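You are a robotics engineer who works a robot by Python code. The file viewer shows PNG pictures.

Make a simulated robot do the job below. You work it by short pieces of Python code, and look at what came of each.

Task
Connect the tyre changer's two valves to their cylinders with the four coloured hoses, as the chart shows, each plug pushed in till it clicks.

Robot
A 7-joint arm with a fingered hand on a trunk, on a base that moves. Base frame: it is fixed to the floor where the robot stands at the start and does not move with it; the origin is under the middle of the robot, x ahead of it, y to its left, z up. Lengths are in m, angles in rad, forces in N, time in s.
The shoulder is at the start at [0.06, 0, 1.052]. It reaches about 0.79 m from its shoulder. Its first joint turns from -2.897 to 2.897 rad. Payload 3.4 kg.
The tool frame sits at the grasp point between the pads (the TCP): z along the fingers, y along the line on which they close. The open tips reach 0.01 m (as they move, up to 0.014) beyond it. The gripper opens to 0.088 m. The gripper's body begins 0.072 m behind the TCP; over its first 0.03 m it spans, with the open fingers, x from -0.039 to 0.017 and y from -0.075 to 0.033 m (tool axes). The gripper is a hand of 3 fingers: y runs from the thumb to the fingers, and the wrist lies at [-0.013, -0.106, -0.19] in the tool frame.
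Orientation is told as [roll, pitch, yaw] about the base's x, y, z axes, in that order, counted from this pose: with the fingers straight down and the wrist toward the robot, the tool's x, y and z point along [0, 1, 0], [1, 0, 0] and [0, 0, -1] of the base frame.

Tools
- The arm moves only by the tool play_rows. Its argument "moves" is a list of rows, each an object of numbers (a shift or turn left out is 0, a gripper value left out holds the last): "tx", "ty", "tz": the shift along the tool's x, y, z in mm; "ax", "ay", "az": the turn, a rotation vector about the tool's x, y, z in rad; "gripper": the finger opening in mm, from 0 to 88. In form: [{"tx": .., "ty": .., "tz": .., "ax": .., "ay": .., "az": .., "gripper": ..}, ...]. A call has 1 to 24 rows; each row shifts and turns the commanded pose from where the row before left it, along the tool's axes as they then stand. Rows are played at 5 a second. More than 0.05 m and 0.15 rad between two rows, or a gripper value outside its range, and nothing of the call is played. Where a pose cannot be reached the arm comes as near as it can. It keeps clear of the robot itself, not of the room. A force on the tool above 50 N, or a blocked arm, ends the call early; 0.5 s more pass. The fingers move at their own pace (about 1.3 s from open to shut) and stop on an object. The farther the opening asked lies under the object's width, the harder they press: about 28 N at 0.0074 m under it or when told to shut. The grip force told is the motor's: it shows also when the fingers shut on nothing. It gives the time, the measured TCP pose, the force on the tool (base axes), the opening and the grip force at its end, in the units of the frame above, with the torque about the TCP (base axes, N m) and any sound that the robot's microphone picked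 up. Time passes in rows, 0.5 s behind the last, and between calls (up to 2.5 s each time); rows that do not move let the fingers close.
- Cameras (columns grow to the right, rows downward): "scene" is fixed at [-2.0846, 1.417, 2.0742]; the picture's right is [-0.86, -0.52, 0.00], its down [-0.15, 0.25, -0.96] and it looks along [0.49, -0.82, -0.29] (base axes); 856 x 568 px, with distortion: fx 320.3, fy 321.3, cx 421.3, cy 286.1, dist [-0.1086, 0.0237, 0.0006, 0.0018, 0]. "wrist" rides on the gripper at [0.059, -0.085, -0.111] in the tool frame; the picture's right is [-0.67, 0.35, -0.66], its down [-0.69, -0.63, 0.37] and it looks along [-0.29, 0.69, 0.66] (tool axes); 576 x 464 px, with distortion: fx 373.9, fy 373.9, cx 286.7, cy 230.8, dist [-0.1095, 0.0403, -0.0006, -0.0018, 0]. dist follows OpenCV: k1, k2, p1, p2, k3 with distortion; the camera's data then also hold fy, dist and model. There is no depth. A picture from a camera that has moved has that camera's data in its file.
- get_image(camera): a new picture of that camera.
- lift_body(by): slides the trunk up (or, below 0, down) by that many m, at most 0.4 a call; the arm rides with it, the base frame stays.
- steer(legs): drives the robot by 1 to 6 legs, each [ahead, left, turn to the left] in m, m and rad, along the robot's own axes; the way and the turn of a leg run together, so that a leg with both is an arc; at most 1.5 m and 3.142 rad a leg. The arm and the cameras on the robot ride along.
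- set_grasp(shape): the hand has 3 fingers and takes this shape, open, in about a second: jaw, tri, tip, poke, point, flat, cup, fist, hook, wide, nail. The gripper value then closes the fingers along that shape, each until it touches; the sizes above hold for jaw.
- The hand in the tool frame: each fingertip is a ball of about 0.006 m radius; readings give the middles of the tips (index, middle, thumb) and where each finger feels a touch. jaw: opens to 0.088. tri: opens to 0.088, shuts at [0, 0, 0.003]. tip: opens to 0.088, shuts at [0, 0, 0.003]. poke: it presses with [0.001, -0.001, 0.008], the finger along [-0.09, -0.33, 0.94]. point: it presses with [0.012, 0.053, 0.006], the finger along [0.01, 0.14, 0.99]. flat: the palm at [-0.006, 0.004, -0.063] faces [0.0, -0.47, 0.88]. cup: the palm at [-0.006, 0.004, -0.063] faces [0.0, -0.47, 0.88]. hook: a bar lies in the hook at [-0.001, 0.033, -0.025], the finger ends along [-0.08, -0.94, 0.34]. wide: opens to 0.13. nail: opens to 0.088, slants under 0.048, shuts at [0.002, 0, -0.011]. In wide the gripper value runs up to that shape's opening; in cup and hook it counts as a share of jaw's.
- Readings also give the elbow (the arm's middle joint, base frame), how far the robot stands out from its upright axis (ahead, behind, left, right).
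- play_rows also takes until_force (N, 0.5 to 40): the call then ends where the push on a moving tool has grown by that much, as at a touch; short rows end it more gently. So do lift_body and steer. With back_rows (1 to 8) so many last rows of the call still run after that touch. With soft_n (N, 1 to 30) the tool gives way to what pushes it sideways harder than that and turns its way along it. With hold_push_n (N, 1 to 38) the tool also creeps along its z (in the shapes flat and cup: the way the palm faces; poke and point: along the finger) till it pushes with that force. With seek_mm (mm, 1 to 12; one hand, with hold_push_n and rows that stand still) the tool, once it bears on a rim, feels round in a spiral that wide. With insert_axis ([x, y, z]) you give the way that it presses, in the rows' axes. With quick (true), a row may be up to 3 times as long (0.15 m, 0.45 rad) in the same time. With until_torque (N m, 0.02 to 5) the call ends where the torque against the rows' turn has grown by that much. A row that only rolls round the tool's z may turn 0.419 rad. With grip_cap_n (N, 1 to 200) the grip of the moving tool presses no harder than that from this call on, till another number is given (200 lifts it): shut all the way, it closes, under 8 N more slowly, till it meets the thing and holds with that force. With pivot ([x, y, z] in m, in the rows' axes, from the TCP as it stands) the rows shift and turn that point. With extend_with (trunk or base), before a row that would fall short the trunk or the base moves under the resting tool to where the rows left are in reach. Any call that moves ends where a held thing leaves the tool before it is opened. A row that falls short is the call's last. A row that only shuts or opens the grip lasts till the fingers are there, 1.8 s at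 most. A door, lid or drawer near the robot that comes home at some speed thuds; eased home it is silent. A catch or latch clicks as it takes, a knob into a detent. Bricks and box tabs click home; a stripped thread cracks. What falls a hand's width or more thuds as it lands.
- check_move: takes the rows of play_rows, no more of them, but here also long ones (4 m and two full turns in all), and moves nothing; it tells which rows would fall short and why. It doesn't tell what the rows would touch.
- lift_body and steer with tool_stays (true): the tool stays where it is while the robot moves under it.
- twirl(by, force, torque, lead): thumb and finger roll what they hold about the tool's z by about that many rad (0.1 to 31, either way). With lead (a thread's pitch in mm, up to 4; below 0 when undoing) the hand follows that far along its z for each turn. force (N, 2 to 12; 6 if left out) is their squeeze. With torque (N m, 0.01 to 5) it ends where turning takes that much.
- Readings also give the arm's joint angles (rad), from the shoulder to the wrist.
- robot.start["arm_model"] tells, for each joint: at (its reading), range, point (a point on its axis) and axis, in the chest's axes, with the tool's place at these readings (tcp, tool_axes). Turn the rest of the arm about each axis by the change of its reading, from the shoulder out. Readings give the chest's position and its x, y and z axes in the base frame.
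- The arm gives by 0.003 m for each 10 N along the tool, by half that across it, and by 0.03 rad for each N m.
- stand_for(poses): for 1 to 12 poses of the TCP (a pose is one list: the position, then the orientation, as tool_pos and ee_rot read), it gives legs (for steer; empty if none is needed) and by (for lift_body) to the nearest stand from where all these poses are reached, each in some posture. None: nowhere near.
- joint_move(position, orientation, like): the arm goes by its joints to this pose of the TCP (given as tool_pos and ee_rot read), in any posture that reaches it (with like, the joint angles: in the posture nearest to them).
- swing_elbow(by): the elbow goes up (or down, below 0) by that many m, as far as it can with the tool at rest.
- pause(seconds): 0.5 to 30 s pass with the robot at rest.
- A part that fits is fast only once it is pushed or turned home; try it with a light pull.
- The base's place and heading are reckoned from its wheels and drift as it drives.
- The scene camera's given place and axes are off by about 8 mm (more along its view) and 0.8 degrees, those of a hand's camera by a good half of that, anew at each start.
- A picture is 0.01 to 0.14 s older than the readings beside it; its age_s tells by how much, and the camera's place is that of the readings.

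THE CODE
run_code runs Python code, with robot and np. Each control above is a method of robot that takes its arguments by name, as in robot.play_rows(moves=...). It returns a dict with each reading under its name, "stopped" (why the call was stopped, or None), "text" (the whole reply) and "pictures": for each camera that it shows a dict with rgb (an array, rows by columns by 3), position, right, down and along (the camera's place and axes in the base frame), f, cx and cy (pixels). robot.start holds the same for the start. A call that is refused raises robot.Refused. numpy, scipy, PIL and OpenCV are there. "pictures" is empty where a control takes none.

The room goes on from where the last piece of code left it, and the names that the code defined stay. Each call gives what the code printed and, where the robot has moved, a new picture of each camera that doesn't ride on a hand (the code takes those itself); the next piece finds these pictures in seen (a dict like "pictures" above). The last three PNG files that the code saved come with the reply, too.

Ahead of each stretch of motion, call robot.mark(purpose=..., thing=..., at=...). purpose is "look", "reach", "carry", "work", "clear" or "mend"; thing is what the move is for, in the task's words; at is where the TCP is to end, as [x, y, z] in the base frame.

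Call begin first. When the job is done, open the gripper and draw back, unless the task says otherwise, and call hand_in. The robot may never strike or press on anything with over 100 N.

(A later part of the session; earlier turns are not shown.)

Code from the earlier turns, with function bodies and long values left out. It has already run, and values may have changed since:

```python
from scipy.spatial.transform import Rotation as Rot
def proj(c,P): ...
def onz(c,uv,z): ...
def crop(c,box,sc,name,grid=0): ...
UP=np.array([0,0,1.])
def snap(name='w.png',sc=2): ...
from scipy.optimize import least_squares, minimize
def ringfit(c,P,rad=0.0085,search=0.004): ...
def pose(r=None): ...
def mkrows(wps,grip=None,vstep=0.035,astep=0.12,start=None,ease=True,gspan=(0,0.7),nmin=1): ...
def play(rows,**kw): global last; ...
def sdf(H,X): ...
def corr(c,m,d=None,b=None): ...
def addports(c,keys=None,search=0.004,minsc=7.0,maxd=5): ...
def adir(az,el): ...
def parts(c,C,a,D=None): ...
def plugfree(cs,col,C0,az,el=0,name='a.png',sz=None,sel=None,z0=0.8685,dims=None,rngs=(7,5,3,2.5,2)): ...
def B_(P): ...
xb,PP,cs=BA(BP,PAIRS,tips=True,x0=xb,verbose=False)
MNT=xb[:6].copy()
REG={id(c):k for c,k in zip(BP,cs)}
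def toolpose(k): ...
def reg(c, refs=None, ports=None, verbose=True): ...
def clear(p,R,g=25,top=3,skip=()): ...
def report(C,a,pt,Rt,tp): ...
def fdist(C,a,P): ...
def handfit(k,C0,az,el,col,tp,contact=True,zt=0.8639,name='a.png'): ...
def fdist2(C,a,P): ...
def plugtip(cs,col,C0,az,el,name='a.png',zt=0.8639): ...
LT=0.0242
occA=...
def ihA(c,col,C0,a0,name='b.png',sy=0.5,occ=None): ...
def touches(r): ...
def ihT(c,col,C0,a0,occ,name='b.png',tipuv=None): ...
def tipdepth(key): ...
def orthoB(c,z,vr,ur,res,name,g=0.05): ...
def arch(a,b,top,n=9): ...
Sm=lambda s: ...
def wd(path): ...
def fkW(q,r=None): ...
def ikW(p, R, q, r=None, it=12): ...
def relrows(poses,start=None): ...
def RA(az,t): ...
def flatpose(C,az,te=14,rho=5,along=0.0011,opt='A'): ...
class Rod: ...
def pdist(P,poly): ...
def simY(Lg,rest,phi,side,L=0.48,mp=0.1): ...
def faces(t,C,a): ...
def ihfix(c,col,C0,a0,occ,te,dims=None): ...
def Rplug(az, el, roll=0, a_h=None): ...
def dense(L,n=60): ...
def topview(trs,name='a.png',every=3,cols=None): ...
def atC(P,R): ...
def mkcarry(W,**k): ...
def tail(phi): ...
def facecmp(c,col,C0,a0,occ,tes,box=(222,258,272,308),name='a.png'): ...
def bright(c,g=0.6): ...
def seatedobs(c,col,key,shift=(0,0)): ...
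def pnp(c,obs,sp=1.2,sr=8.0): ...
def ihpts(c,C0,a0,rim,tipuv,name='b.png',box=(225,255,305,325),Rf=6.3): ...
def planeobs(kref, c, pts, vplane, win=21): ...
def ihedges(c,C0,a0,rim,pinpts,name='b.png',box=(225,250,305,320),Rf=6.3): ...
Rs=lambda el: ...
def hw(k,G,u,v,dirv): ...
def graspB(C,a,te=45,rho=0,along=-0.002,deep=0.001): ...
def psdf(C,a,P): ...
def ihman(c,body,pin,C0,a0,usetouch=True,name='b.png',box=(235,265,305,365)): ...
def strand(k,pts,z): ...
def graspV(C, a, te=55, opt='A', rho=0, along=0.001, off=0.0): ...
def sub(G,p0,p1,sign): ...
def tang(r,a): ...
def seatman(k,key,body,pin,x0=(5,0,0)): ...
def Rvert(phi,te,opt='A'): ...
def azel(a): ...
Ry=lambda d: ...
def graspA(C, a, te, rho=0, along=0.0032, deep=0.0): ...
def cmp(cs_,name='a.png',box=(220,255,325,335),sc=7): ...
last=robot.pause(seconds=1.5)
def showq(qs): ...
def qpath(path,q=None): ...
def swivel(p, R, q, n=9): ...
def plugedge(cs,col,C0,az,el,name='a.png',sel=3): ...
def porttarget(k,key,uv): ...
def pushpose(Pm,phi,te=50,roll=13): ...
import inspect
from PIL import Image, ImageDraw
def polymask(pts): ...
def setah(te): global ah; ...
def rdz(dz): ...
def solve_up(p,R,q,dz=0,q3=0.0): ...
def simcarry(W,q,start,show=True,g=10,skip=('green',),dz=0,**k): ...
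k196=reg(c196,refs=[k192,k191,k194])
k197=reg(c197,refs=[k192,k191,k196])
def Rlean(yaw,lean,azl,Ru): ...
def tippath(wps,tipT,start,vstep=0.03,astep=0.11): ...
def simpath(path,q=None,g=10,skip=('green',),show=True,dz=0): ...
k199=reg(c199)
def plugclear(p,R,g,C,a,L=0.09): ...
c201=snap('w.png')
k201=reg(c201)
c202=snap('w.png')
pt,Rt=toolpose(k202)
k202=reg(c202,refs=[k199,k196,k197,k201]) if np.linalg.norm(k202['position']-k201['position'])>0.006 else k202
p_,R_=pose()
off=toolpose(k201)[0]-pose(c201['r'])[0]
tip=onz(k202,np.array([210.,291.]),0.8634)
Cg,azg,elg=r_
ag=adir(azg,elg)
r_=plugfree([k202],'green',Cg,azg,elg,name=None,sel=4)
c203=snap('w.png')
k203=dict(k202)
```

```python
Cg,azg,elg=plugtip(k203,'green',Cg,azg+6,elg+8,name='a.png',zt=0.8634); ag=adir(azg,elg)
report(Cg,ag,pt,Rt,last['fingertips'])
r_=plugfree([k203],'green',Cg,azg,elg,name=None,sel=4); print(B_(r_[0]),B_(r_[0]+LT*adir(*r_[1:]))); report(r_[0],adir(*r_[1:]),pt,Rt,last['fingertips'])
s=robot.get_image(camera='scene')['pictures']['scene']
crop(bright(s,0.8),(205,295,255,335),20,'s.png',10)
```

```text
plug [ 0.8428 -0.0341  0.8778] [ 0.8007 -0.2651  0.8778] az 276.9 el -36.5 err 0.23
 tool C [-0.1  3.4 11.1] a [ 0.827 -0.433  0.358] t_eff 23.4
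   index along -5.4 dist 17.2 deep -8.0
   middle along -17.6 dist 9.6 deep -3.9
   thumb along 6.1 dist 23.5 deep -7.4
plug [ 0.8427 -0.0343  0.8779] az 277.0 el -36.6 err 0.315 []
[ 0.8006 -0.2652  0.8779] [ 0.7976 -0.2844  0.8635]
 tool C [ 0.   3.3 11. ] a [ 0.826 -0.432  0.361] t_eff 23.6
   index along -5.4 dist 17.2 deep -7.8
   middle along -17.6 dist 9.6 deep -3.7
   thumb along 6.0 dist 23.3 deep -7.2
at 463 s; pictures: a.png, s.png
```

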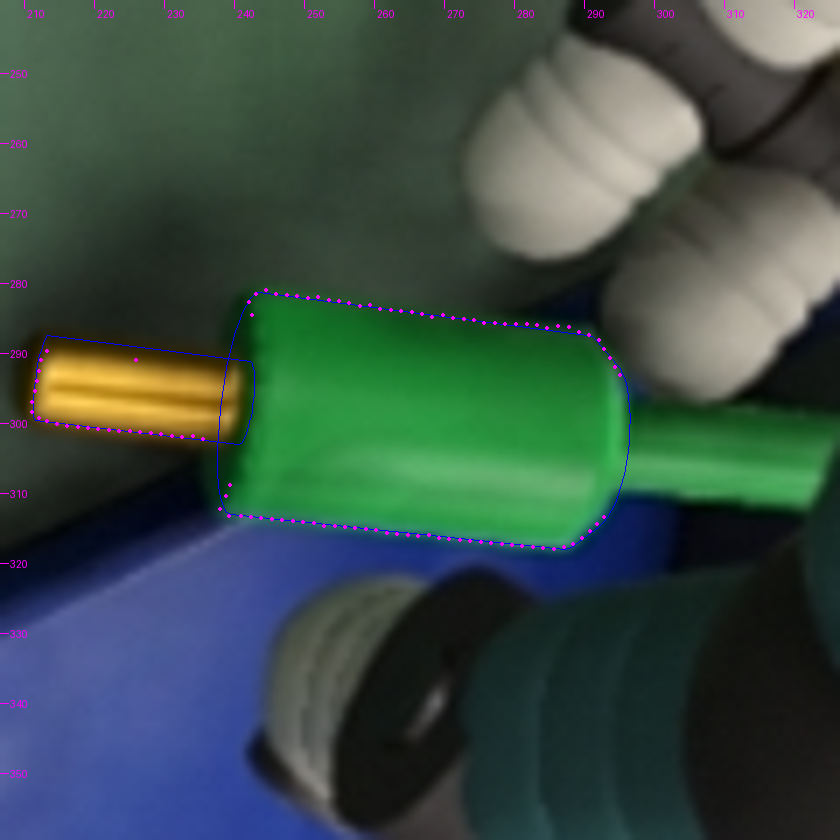

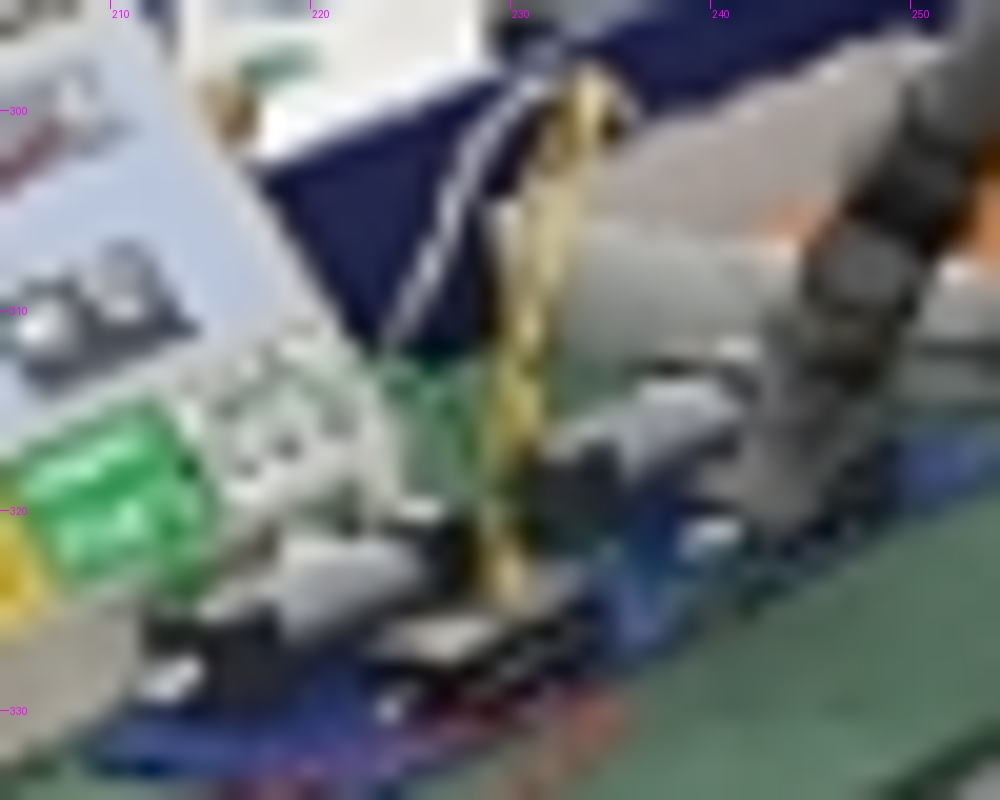

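```python
for te in (20,27):
  for ro in (-45,-38,-30):
    p_,R_=graspA(Cg,ag,te,ro,0.002,-0.0005)
    mkrows([(p_,R_)],start=(pt,Rt))
    q=simpath(mkrows.path,show=False)
    print(te,ro,B_(p_),'rot',round(Rot.from_matrix(Rt.T@R_).magnitude(),2),q.round(2),solve_up(p_,R_,q)[0].round(2),[(float(a),b,c) for a,b,c in clear(p_,R_,19,3,('green',))],[plugclear(p,R,25,Cg,ag)[0] for p,R in mkrows.path])
```

```text
20 -45 [ 0.7987 -0.2645  0.8794] rot 0.49 [ 0.62  0.41  0.49  2.02 -2.86 -0.68  0.04] [ 0.18  0.36  0.    2.02 -2.59 -0.73 -0.17] [(-0.8, 'table', 'index'), (10.1, 'plate', 'middle'), (28.0, 'V12', 'middle')] [np.float64(0.5), np.float64(2.3), np.float64(4.4), np.float64(5.8), np.float64(6.1), np.float64(5.5), np.float64(5.2)]
20 -38 [ 0.7988 -0.2647  0.8796] rot 0.55 [ 0.5   0.45  0.36  1.9  -2.86 -0.85  0.01] [ 0.19  0.43  0.    1.9  -2.67 -0.89 -0.13] [(0.5, 'table', 'index'), (11.5, 'plate', 'thumb'), (29.6, 'V12', 'middle')] [np.float64(0.6), np.float64(2.5), np.float64(4.6), np.float64(6.1), np.float64(5.9), np.float64(5.4), np.float64(5.2)]
20 -30 [ 0.799  -0.2649  0.8798] rot 0.64 [ 0.38  0.53  0.23  1.76 -2.86 -1.04 -0.02] [ 0.19  0.52  0.    1.76 -2.74 -1.07 -0.11] [(2.1, 'table', 'index'), (10.1, 'plate', 'thumb'), (31.3, 'V12', 'middle')] [np.float64(0.6), np.float64(2.3), np.float64(4.2), np.float64(5.9), np.float64(6.2), np.float64(5.6), np.float64(5.3), np.float64(5.2)]
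27 -45 [ 0.799  -0.2643  0.8793] rot 0.5 [ 0.32  0.38  0.22  1.98 -2.86 -0.72  0.18] [ 0.12  0.37  0.    1.98 -2.75 -0.74  0.09] [(-0.6, 'table', 'index'), (8.8, 'plate', 'middle'), (27.4, 'V12', 'middle')] [np.float64(0.5), np.float64(2.3), np.float64(4.5), np.float64(5.8), np.float64(6.1), np.float64(5.4), np.float64(5.2)]
27 -38 [ 0.7991 -0.2644  0.8795] rot 0.56 [ 0.25  0.44  0.13  1.87 -2.86 -0.88  0.13] [ 0.13  0.44  0.    1.87 -2.8  -0.9   0.08] [(0.7, 'table', 'index'), (10.8, 'plate', 'middle'), (28.9, 'V12', 'middle')] [np.float64(0.6), np.float64(2.5), np.float64(4.8), np.float64(6.1), np.float64(5.9), np.float64(5.4), np.float64(5.2)]
27 -30 [ 0.7992 -0.2646  0.8797] rot 0.66 [ 0.17  0.52  0.04  1.73 -2.86 -1.07  0.08] [ 0.13  0.52  0.    1.73 -2.84 -1.07  0.07] [(2.3, 'table', 'index'), (9.9, 'plate', 'thumb'), (16.5, 'yellow', 'wrist')] [np.float64(0.6), np.float64(2.3), np.float64(4.3), np.float64(6.1), np.float64(6.1), np.float64(5.6), np.float64(5.2), np.float64(5.2)]
at 463 s; pictures: none, as the robot has not moved
```

```python
pgg,Rgg=graspA(Cg,ag,21,-30,0.002,-0.0005)
robot.mark(purpose='reach',thing='green hose plug',at=list(map(float,pgg)))
rows=mkrows([(pgg+UP*0.001,Rgg)],start=(pt,Rt),grip=21,gspan=(0.6,1),astep=0.1)
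print(robot.check_move(moves=rows)['text'])
play(rows+[{},{}])
c204=snap('w.png'); addports(c204,maxd=9); k204=reg(c204); pt,Rt=toolpose(k204)
k204['occ']=polymask([(243,335),(248,317),(260,315),(278,313),(292,318),(320,314),(326,292),(350,272),(350,380),(270,385)])
C5,az5,el5=plugtip(k204,'green',Cg,azg,elg,name='a.png',zt=0.8634); a5=adir(az5,el5)
report(C5,a5,pt,Rt,last['fingertips'])
p_,R_=graspA(C5,a5,21,-30,0.002,-0.0005); print('need',(Rt.T@(p_-pt)*1e3).round(1),Rot.from_matrix(Rt.T@R_).as_rotvec().round(3))
```

```text
every row is in reach
fingertips at the last pose, as now bent (base frame): [[0.824, -0.036, 0.869], [0.826, -0.023, 0.873], [0.858, -0.039, 0.886]]
stopped None
time_s 465.4
tool_pos [0.8414, -0.0353, 0.8809]
ee_rot [-0.34, 0.411, 2.931]
contact_force [0.5, -0.4, 0.2]
moment [-0.01, 0.0, 0.01]
finger_gap 0.0204
grasp_force 0.0
fingertips [[0.0051, 0.0161, 0.0037], [-0.0088, 0.0161, 0.0032], [0.0001, -0.017, 0.0017]]
joint angles [0.293, 0.52, 0.133, 1.749, -2.829, -1.061, -0.035]
elbow [0.5964, -0.1293, 1.2633]
   mean force: [0.25, 0.2, 0.01]
   joints allow a turn about the tool's z of: [6.283, -2.967]
   robot x, y, heading: [0.3829, -0.1507, 0.276]
   chest position: [0.3793, -0.1469, 1.053]
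reg [-0.1 -0.1 -0.2 -0.1 -0.1  0.3] [] 0 tool [ 0.8416 -0.0351  0.8812] read [ 0.8414 -0.0353  0.8809]
plug [ 0.8444 -0.032   0.878 ] [ 0.8029 -0.2635  0.878 ] az 277.1 el -37.6 err 0.371
 tool C [-2.2 -0.7  4.8] a [0.927 0.005 0.376] t_eff 22.1
   index along 6.5 dist 17.2 deep -3.8
   middle along -6.6 dist 16.8 deep 1.0
   thumb along 0.9 dist 16.8 deep -3.7
need [-2.5  0.   2.3] [-0.002 -0.018  0.005]
at 465 s; pictures: scene, w.png, a.png
```

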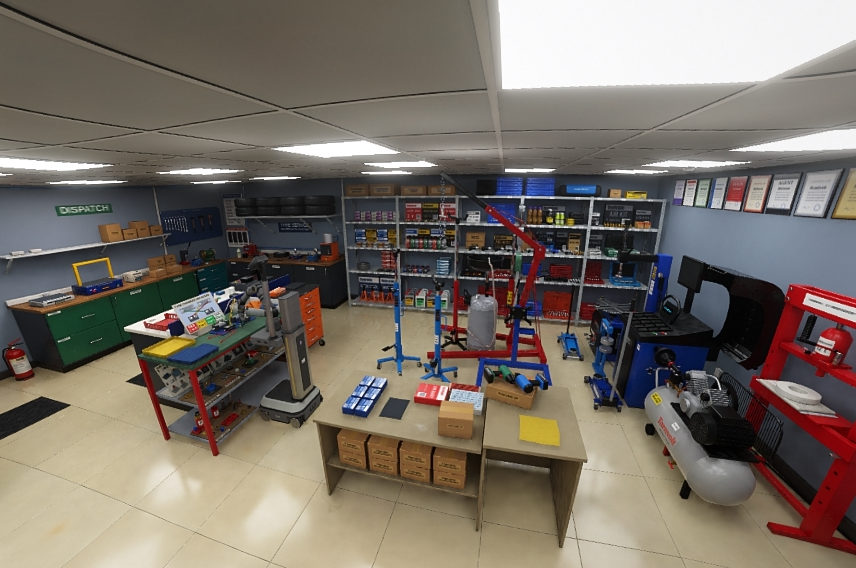

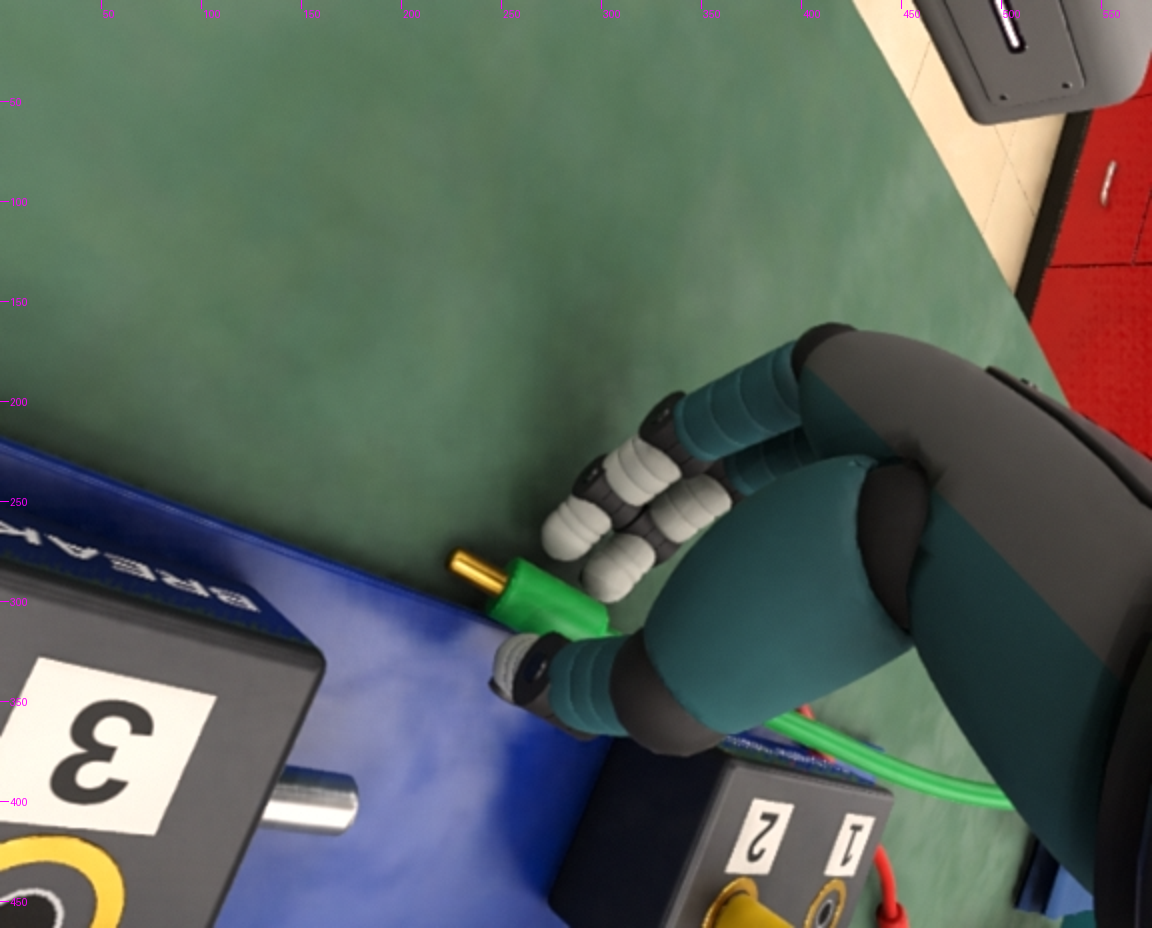

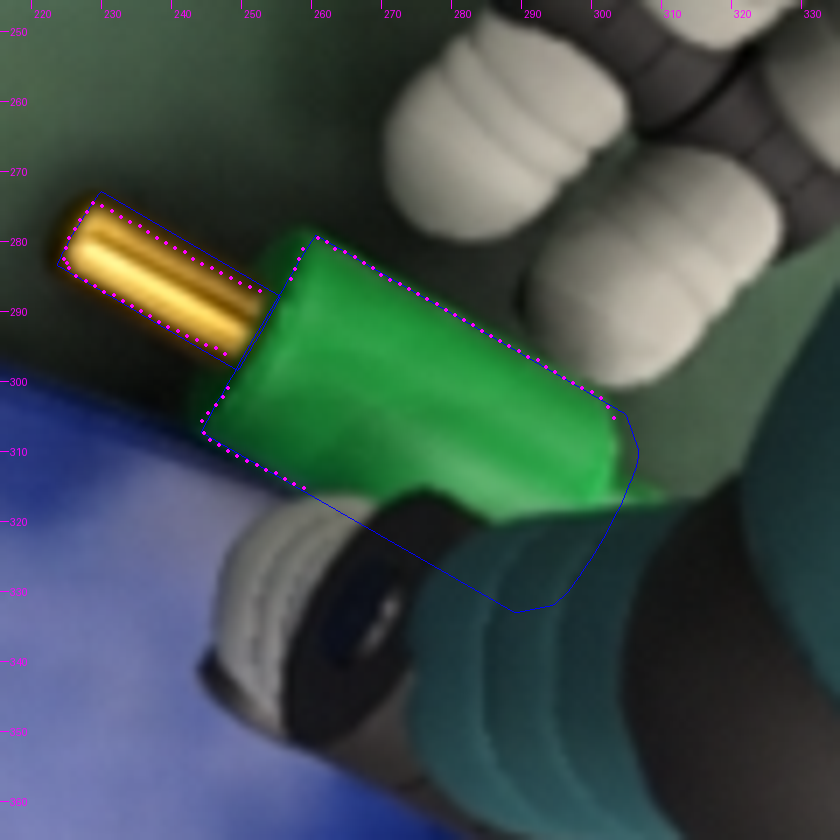

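```python
print([ (k,proj(k204,PP[k]).round(1)) for k in ('p1','p2','p3')])
body=np.array([(260,278.7),(272.6,285.7),(286.9,293.9),(300.9,302.1),(303.4,307),(302.9,314.9),(254.7,280.1),(242.9,301.3),(242.9,305.6),(248.3,309.6),(258.3,315.1)])
pin=np.array([(229,274.1),(241.1,280.6),(224.3,281.3),(225.7,284.4),(236.9,291)])
Cm,am=ihman(c204,body,pin,Rt.T@(C5-pt),Rt.T@a5,usetouch=False,name='b.png',box=(215,260,320,340))
print(B_(pt+Rt@(Cm+LT*am)),azel(Rt@am))
report(Cm,am,np.zeros(3),np.eye(3),last['fingertips'])
def manfit(k,body,pin,C0,az,el,zt=0.8634,sz=7e-4):
    mk=lambda x:(C0+x[:3]*1e-3,adir(x[3],x[4]))
    def res(x):
        C,a=mk(x); hb,hp=parts(k,C,a); return np.r_[sdf(hb,body)/0.5,sdf(hp,pin)/0.7,((C+LT*a)[2]-zt)/sz]
    o=least_squares(res,[0,0,0,az,el],jac=lambda x:np.array([(res(x+0.03*e)-res(x-0.03*e))/0.06 for e in np.eye(5)]).T); C,a=mk(o.x); print(B_(C),azel(a),np.sqrt(np.mean(o.fun**2)).round(2),o.fun[-1].round(1)); return C,a
C6,a6=manfit(k204,body,pin,C5,az5,el5); report(C6,a6,pt,Rt,last['fingertips'])
report(Cg,ag,pt,Rt,last['fingertips'])
crop(bright(c204),(0,400,450,464),3,'a.png',10)
```

```text
[('p1', array([408.3, 457.8])), ('p2', array([360. , 460.6])), ('p3', array([-10.4, 466.4]))]
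C [-2.   0.5  6.5] a [ 0.976 -0.202  0.085] te 5.0 tip [21.7 -4.3  8.5] res [-0.4 -2.  -1.1] rms 1.01 sd [0.4 0.6 0.8 1.3 1.9]
[ 0.7999 -0.286   0.869 ] (-97, -17)
 tool C [-2.   0.5  6.5] a [ 0.976 -0.202  0.085] t_eff 5.0
   index along 3.5 dist 16.9 deep -3.3
   middle along -10.1 dist 14.1 deep -2.6
   thumb along 5.1 dist 17.6 deep -4.8
[ 0.8027 -0.2618  0.8744] (-97, -26) 0.9 0.8
 tool C [-2.6  1.7  8. ] a [ 0.968 -0.129  0.217] t_eff 12.7
   index along 4.6 dist 16.3 deep -5.9
   middle along -8.9 dist 13.8 deep -3.3
   thumb along 3.6 dist 19.6 deep -6.7
 tool C [0.  0.5 3.7] a [ 0.933 -0.001  0.36 ] t_eff 21.1
   index along 4.7 dist 15.7 deep -1.8
   middle along -8.4 dist 15.8 deep 2.7
   thumb along -0.6 dist 17.6 deep -1.9
at 465 s; pictures: b.png, a.png
```

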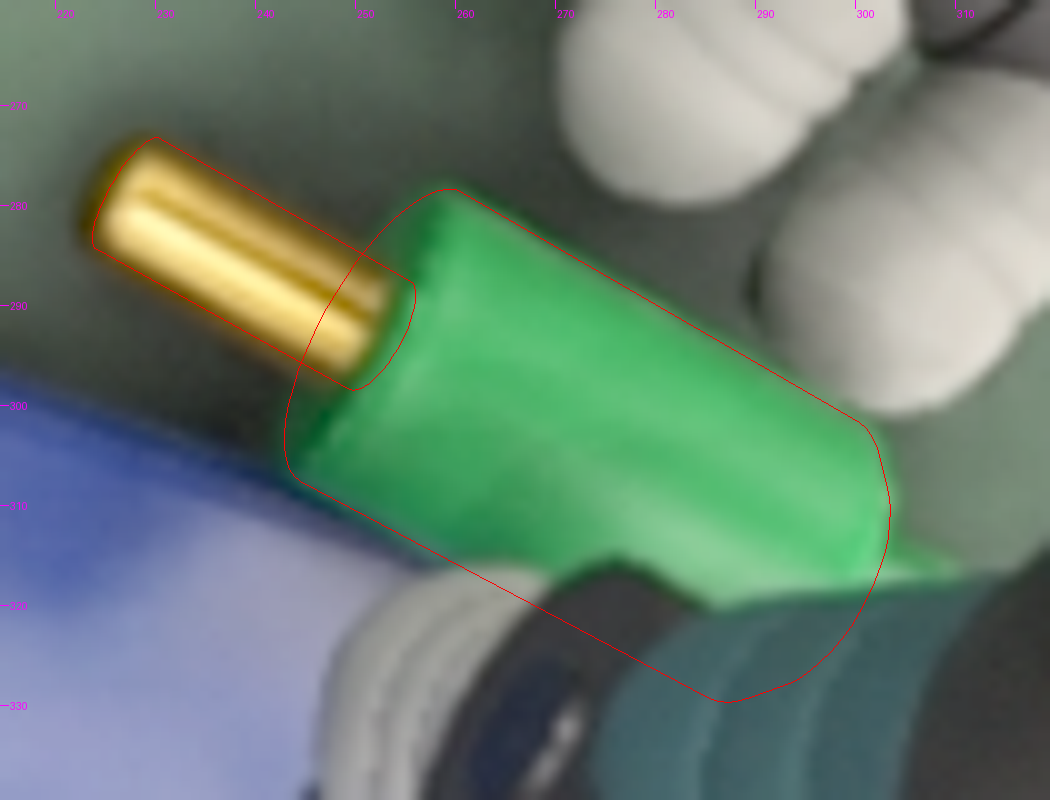

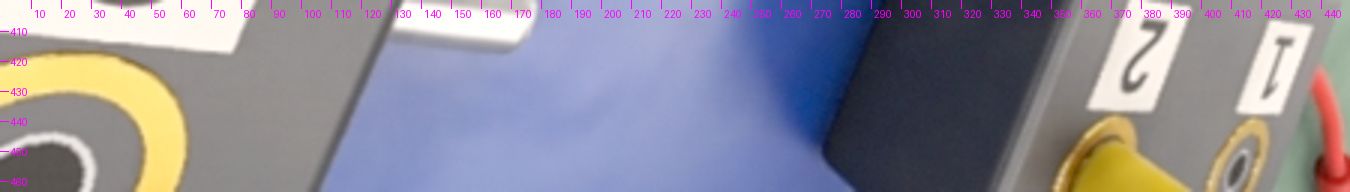

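```python
ims=[crop(bright(c204),(0,405,80,464),8,None,10),crop(bright(c204),(345,405,425,464),8,None,10)]
M=Image.new('RGB',(1280,472)); M.paste(ims[0],(0,0)); M.paste(ims[1],(640,0)); d=ImageDraw.Draw(M)
th=np.linspace(0,2*np.pi,60)
for key,off,bx in (('p3',0,(0,405)),('p1',640,(345,405)),('p2',640,(345,405))):
    for rr in (0.0092,0.0037):
        U=np.array([proj(k204,PP[key]+rr*np.array([np.cos(t_),np.sin(t_),0])) for t_ in th]); d.line([((u[0]-bx[0]+.5)*8+off,(u[1]-bx[1]+.5)*8) for u in U],fill='red')
M.save('a.png'); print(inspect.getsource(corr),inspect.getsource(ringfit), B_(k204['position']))
```

```text
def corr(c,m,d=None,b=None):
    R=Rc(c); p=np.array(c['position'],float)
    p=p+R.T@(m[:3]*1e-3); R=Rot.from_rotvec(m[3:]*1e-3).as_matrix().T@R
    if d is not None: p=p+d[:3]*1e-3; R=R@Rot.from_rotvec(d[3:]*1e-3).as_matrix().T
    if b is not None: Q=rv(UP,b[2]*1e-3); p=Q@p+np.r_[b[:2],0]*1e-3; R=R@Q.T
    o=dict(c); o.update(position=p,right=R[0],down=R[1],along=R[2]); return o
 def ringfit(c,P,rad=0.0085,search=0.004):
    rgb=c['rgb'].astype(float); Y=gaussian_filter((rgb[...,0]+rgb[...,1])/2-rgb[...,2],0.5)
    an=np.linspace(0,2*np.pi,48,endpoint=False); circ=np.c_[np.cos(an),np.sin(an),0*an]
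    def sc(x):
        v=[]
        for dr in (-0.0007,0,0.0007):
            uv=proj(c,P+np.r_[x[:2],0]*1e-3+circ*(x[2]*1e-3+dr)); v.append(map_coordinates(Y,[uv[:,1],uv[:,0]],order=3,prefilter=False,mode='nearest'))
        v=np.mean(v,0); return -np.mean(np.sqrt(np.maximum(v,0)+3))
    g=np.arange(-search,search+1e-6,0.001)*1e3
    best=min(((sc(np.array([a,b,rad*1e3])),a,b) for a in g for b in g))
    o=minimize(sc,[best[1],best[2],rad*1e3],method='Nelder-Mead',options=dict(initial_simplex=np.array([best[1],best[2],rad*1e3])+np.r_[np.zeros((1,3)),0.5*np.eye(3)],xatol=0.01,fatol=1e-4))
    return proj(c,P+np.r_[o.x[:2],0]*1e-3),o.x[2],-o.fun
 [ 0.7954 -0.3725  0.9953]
at 465 s; pictures: a.png
```

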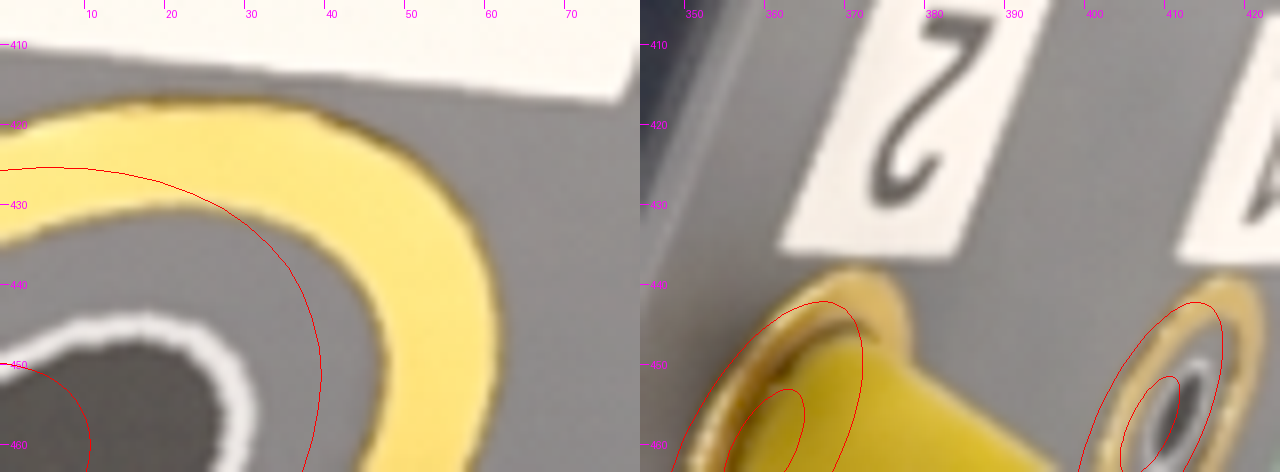

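```python
def regman(c,obs,sp=3.0,sr=3.0):
    def res(d):
        k=corr(c,MNT,d); return np.concatenate([(proj(k,P)-np.array(u))/s for P,u,s in obs]+[d/np.r_[[sp]*3,[sr]*3]])
    o=least_squares(res,np.zeros(6)); k=corr(c,MNT,o.x); print('d',o.x.round(1),'res',o.fun[:-6].round(1),'tool-read',B_(toolpose(k)[0]-pose(c['r'])[0])*1e3); return k
k204=regman(c204,[(PP['p3'],(9.3,460.5),2.0),(PP['p1'],(412.3,456),0.7),(PP['p2'],(364.3,458.5),1.0)]); pt,Rt=toolpose(k204)
REG.pop(id(c204),None)
C6,a6=manfit(k204,body,pin,C5,az5,el5); report(C6,a6,pt,Rt,last['fingertips'])
print(B_(pt+Rt@(Cm+LT*am)),azel(Rt@am))
report(Cg,ag,pt,Rt,last['fingertips'])
for uv in [(0,219),(100,256),(240,305)]: print([B_(onz(k204,np.array(uv,float),z)) for z in (0.868,)])
print(clear(pt,Rt,20,4,('green',)))
```

```text
d [ 1.9 -2.7 -0.3 -1.2 -0.4  0.5] res [-0.2  0.2 -0.5 -0.1  0.6 -0.2] tool-read [ 1.4 -3.   0.1]
[ 0.8039 -0.265   0.8743] (-97, -25) 0.88 0.7
 tool C [-2.5  1.6  8. ] a [ 0.968 -0.13   0.215] t_eff 12.5
   index along 4.6 dist 16.3 deep -5.8
   middle along -9.0 dist 13.8 deep -3.3
   thumb along 3.6 dist 19.5 deep -6.6
[ 0.8011 -0.2892  0.8688] (-97, -17)
 tool C [-2.5  2.8  3.3] a [ 0.933 -0.001  0.361] t_eff 21.1
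   index along 7.2 dist 13.6 deep -2.4
   middle along -6.0 dist 13.5 deep 2.2
   thumb along 1.8 dist 19.9 deep -2.4
[array([ 0.8099, -0.3676,  0.868 ])]
[array([ 0.8098, -0.338 ,  0.868 ])]
[array([ 0.8094, -0.2773,  0.868 ])]
[(np.float64(3.2), 'table', 'index'), (np.float64(11.5), 'plate', 'thumb'), (np.float64(27.8), 'sp34', 'thumb'), (np.float64(31.5), 'V34', 'thenar')]
at 465 s; pictures: none, as the robot has not moved
```

```python
Cg,ag=C6,a6; azg=np.degrees(np.arctan2(ag[1],ag[0])); elg=np.degrees(np.arcsin(ag[2]))
def cl2(p,R,g):
    o={k:float(d) for d,k,n in clear(p,R,g,20,('green',))}; return {k:o[k] for k in ('table','plate','yellow','white','V12','sp34','V34')}
for dy in (0,-12):
 for te in (15,22,30):
  for ro in (-30,-24,-18):
    a_=adir(azg+dy,elg); p_,R_=graspA(Cg,a_,te,ro,0.002,-0.0005)
    print(dy,te,ro,solve_up(p_,R_,np.array(last['joint angles']))[0][[3,4,5]].round(2),cl2(p_,R_,15))
```

```text
0 15 -30 [ 1.75 -2.87 -1.04] {'table': -0.8, 'plate': 6.5, 'yellow': 17.2, 'white': 28.8, 'V12': 30.3, 'sp34': 32.7, 'V34': 38.6}
0 15 -24 [ 1.64 -2.9  -1.18] {'table': 0.4, 'plate': 5.4, 'yellow': 3.7, 'white': 11.8, 'V12': 31.3, 'sp34': 31.0, 'V34': 37.5}
0 15 -18 [ 1.51 -2.93 -1.32] {'table': 1.7, 'plate': 4.3, 'yellow': -4.2, 'white': -1.6, 'V12': 32.2, 'sp34': 29.0, 'V34': 36.9}
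0 22 -30 [ 1.72 -2.98 -1.05] {'table': -0.6, 'plate': 6.3, 'yellow': -1.1, 'white': 35.1, 'V12': 29.9, 'sp34': 33.7, 'V34': 43.0}
0 22 -24 [ 1.61 -3.   -1.18] {'table': 0.7, 'plate': 5.2, 'yellow': -15.5, 'white': 19.7, 'V12': 30.9, 'sp34': 32.2, 'V34': 42.1}
0 22 -18 [ 1.49 -3.01 -1.32] {'table': 2.0, 'plate': 4.0, 'yellow': -19.4, 'white': 8.9, 'V12': 31.8, 'sp34': 30.9, 'V34': 41.7}
0 30 -30 [ 1.68 -3.09 -1.08] {'table': -0.6, 'plate': 6.0, 'yellow': -18.8, 'white': 44.0, 'V12': 29.6, 'sp34': 34.4, 'V34': 47.2}
0 30 -24 [ 1.57 -3.1  -1.22] {'table': 0.3, 'plate': 4.9, 'yellow': -36.9, 'white': 31.1, 'V12': 30.6, 'sp34': 33.6, 'V34': 47.1}
0 30 -18 [ 1.46 -3.1  -1.35] {'table': 1.4, 'plate': 3.7, 'yellow': -34.0, 'white': 16.0, 'V12': 31.6, 'sp34': 32.6, 'V34': 46.8}
-12 15 -30 [ 1.79 -2.83 -0.98] {'table': -0.8, 'plate': 6.5, 'yellow': 21.6, 'white': 46.6, 'V12': 27.1, 'sp34': 32.6, 'V34': 38.6}
-12 15 -24 [ 1.68 -2.85 -1.12] {'table': 0.4, 'plate': 5.4, 'yellow': 10.5, 'white': 25.3, 'V12': 27.8, 'sp34': 30.6, 'V34': 36.3}
-12 15 -18 [ 1.56 -2.86 -1.26] {'table': 1.7, 'plate': 4.3, 'yellow': 3.6, 'white': 5.4, 'V12': 28.6, 'sp34': 28.3, 'V34': 34.5}
-12 22 -30 [ 1.74 -2.94 -1.01] {'table': -0.6, 'plate': 5.6, 'yellow': 1.2, 'white': 45.5, 'V12': 26.8, 'sp34': 33.0, 'V34': 42.3}
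-12 22 -24 [ 1.63 -2.94 -1.15] {'table': 0.7, 'plate': 5.2, 'yellow': -10.3, 'white': 25.7, 'V12': 27.5, 'sp34': 31.3, 'V34': 40.3}
-12 22 -18 [ 1.51 -2.94 -1.29] {'table': 2.0, 'plate': 4.0, 'yellow': -13.8, 'white': 7.6, 'V12': 28.4, 'sp34': 29.4, 'V34': 38.8}
-12 30 -30 [ 1.66 -3.05 -1.08] {'table': -0.6, 'plate': 4.9, 'yellow': -20.6, 'white': 44.5, 'V12': 26.7, 'sp34': 33.2, 'V34': 45.4}
-12 30 -24 [ 1.56 -3.04 -1.21] {'table': 0.3, 'plate': 4.9, 'yellow': -33.6, 'white': 26.2, 'V12': 27.5, 'sp34': 32.1, 'V34': 44.7}
-12 30 -18 [ 1.45 -3.04 -1.34] {'table': 1.4, 'plate': 3.7, 'yellow': -26.6, 'white': 9.7, 'V12': 28.3, 'sp34': 30.6, 'V34': 43.5}
at 465 s; pictures: none, as the robot has not moved
```

```python
a_=adir(azg-7,elg); pgg,Rgg=graspA(Cg,a_,14,-22,0.001,-0.0005)
print(cl2(pgg,Rgg,18),(Rt.T@(pgg-pt)*1e3).round(1),Rot.from_matrix(Rt.T@Rgg).as_rotvec().round(3))
rows=mkrows([(pgg,Rgg)],start=(pt,Rt),grip=18,gspan=(0.5,1),astep=0.05,vstep=0.002); print(len(rows),[plugclear(p,R,18,Cg,ag)[0] for p,R in mkrows.path])
r204=pose()
play(rows,until_force=2.5)
c205=snap('w.png')
cmp([c204,c205],box=(210,255,325,345),sc=6)
```

```text
{'table': 0.7, 'plate': 6.0, 'yellow': 6.5, 'white': 16.0, 'V12': 29.2, 'sp34': 29.5, 'V34': 36.3} [-4.   2.2  5. ] [-0.084  0.081 -0.052]
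6 [np.float64(-0.2), np.float64(0.2), np.float64(2.8), np.float64(2.3), np.float64(1.9), np.float64(1.7)]
stopped None
time_s 467.1
tool_pos [0.8413, -0.0305, 0.8767]
ee_rot [-0.226, 0.343, 3.01]
contact_force [0.3, 0.0, 1.0]
moment [-0.03, 0.02, 0.02]
finger_gap 0.0193
grasp_force 0.0
fingertips [[0.0048, 0.0145, 0.003], [-0.0078, 0.0149, 0.0023], [-0.0002, -0.0159, 0.0025]]
joint angles [0.04, 0.597, -0.113, 1.63, -2.796, -1.199, -0.016]
elbow [0.6047, -0.0918, 1.2505]
   touch: [[0.0081, 0.0145, 0.0103], -, -]
   joints allow a turn about the tool's z of: [6.283, -2.967]
   robot x, y, heading: [0.3829, -0.1507, 0.276]
   chest position: [0.3794, -0.1468, 1.0533]
at 467 s; pictures: scene, w.png, a.png
```

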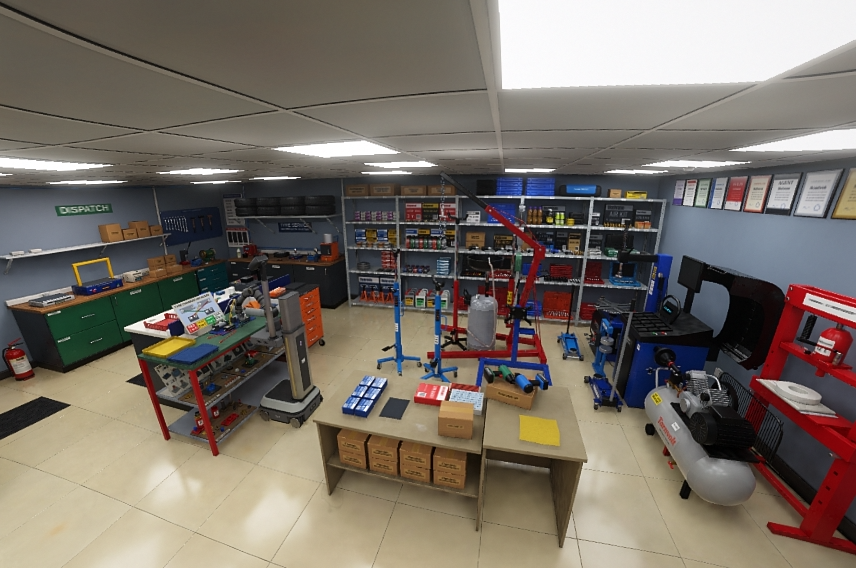

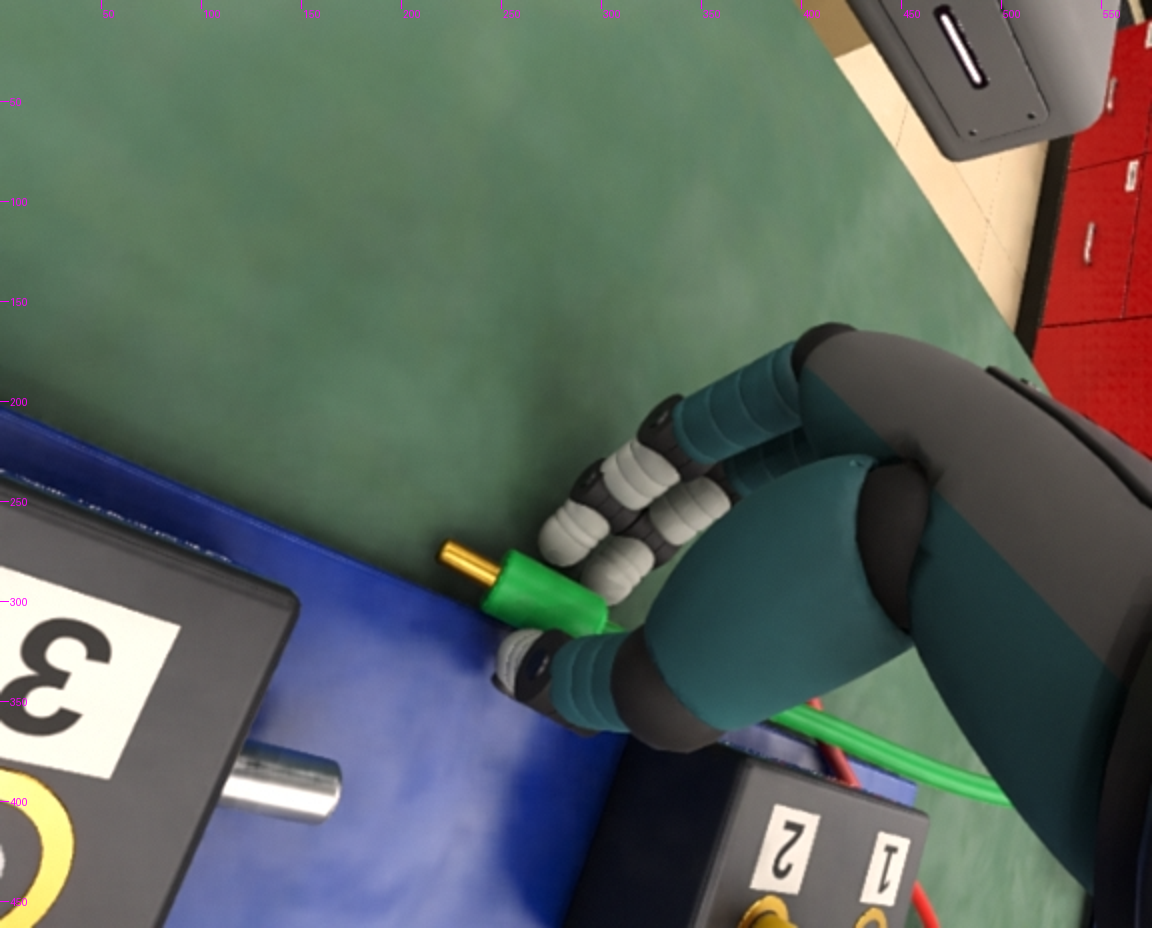

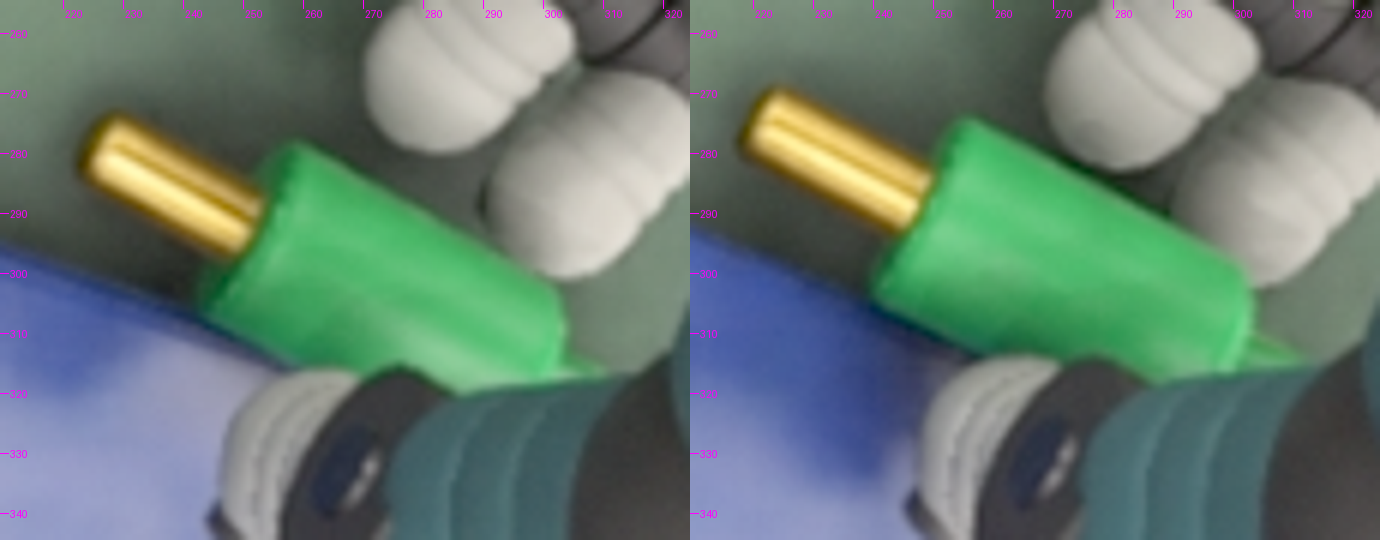

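```python
d204=np.array([1.9,-2.7,-0.3,-1.2,-0.4,0.5]); k205=corr(c205,MNT,d204); pt,Rt=toolpose(k205)
k205['occ']=polymask([(243,335),(248,316),(260,313),(278,312),(292,317),(320,314),(326,292),(350,272),(350,380),(270,385)])
C7,az7,el7=plugtip(k205,'green',Cg,azg,elg,name='a.png',zt=0.8636); a7=adir(az7,el7)
report(C7,a7,pt,Rt,last['fingertips']); report(Cg,ag,pt,Rt,last['fingertips']); print(cl2(pt,Rt,19))
```

```text
plug [ 0.8446 -0.0336  0.8741] [ 0.8027 -0.2651  0.8741] az -80.6 el -26.0 err 0.345
 tool C [ 1.5 -2.   2.2] a [ 0.95  -0.098  0.296] t_eff 17.3
   index along 1.8 dist 16.8 deep -0.3
   middle along -10.4 dist 16.2 deep 2.8
   thumb along -0.1 dist 14.0 deep 0.8
 tool C [ 0.9 -3.1  2.6] a [ 0.953 -0.101  0.285] t_eff 16.6
   index along 2.1 dist 17.9 deep -0.7
   middle along -10.2 dist 17.2 deep 2.2
   thumb along 0.2 dist 12.8 deep 0.2
{'table': -0.6, 'plate': 4.9, 'yellow': 7.2, 'white': 17.5, 'V12': 30.4, 'sp34': 30.8, 'V34': 36.5}
at 467 s; pictures: a.png
```

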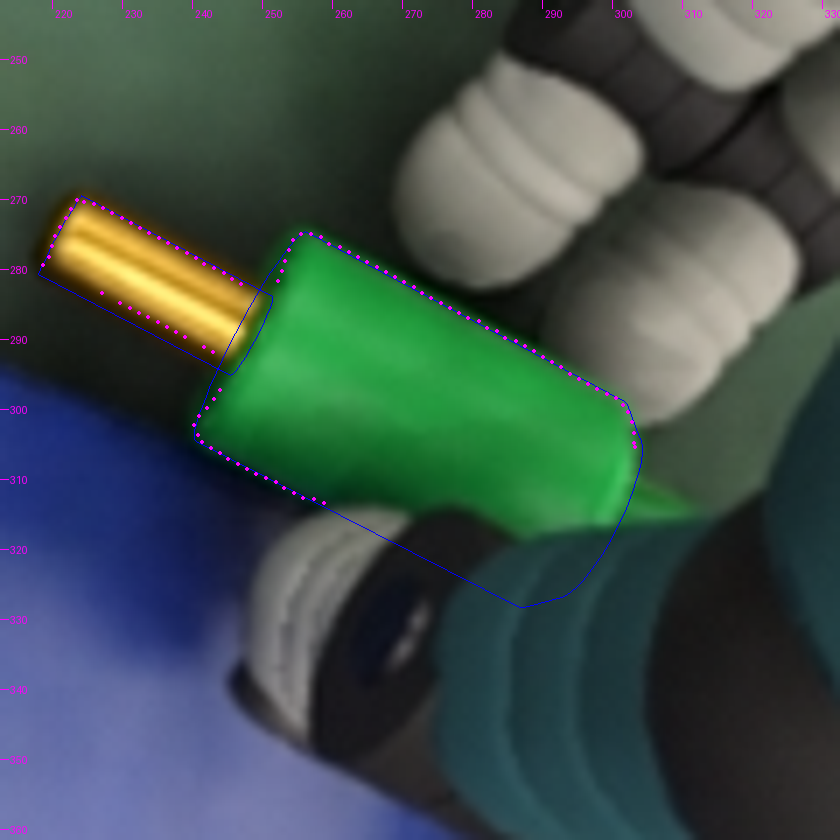

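```python
play([dict(tx=2.6,ty=-1.9,tz=0.1),{},dict(gripper=9),{},{}],grip_cap_n=22)
c206=snap(None)
Ch,ah=ihT(c206,'green',np.array([-0.001,0.0005,0.002]),np.array([0.955,0,0.29]),occA); report(Ch,ah,np.zeros(3),np.eye(3),last['fingertips']); print(tang(last,ah))
cmp([c205,c206],box=(215,255,325,345))
```

```text
stopped None
time_s 469.4
tool_pos [0.8422, -0.0334, 0.8759]
ee_rot [-0.229, 0.346, 3.007]
contact_force [-1.2, 0.5, 1.3]
moment [0.0, -0.03, 0.0]
finger_gap 0.0121
grasp_force 10.9
fingertips [[0.005, 0.0103, 0.0037], [-0.009, 0.0109, 0.0031], [0.0002, -0.0111, 0.0025]]
joint angles [0.016, 0.6, -0.154, 1.627, -2.775, -1.206, -0.035]
elbow [0.61, -0.0894, 1.2488]
   mean force: [-0.11, 0.1, 0.6]
   touch: [[0.0041, 0.0071, 0.0027], [-0.0091, 0.0064, 0.0026], [-0.0003, -0.007, 0.0019]]
   joints allow a turn about the tool's z of: [6.283, -2.967]
   robot x, y, heading: [0.3829, -0.1507, 0.276]
   chest position: [0.3793, -0.1468, 1.0525]
inhand 0.395 C [-1.   0.4  2.4] a [ 0.936 -0.027  0.352] t_eff 20.6 tip [21.7 -0.3 11. ] res [ 0.5  0.6  1.6 -0.1  1.8  1.1]
 tool C [-1.   0.4  2.4] a [ 0.936 -0.027  0.352] t_eff 20.6
   index along 5.8 dist 10.1 deep -0.9
   middle along -7.5 dist 10.9 deep 3.4
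   thumb along 1.4 dist 11.4 deep -0.4
[11, 5, 5]
at 469 s; pictures: scene, b.png, a.png
```

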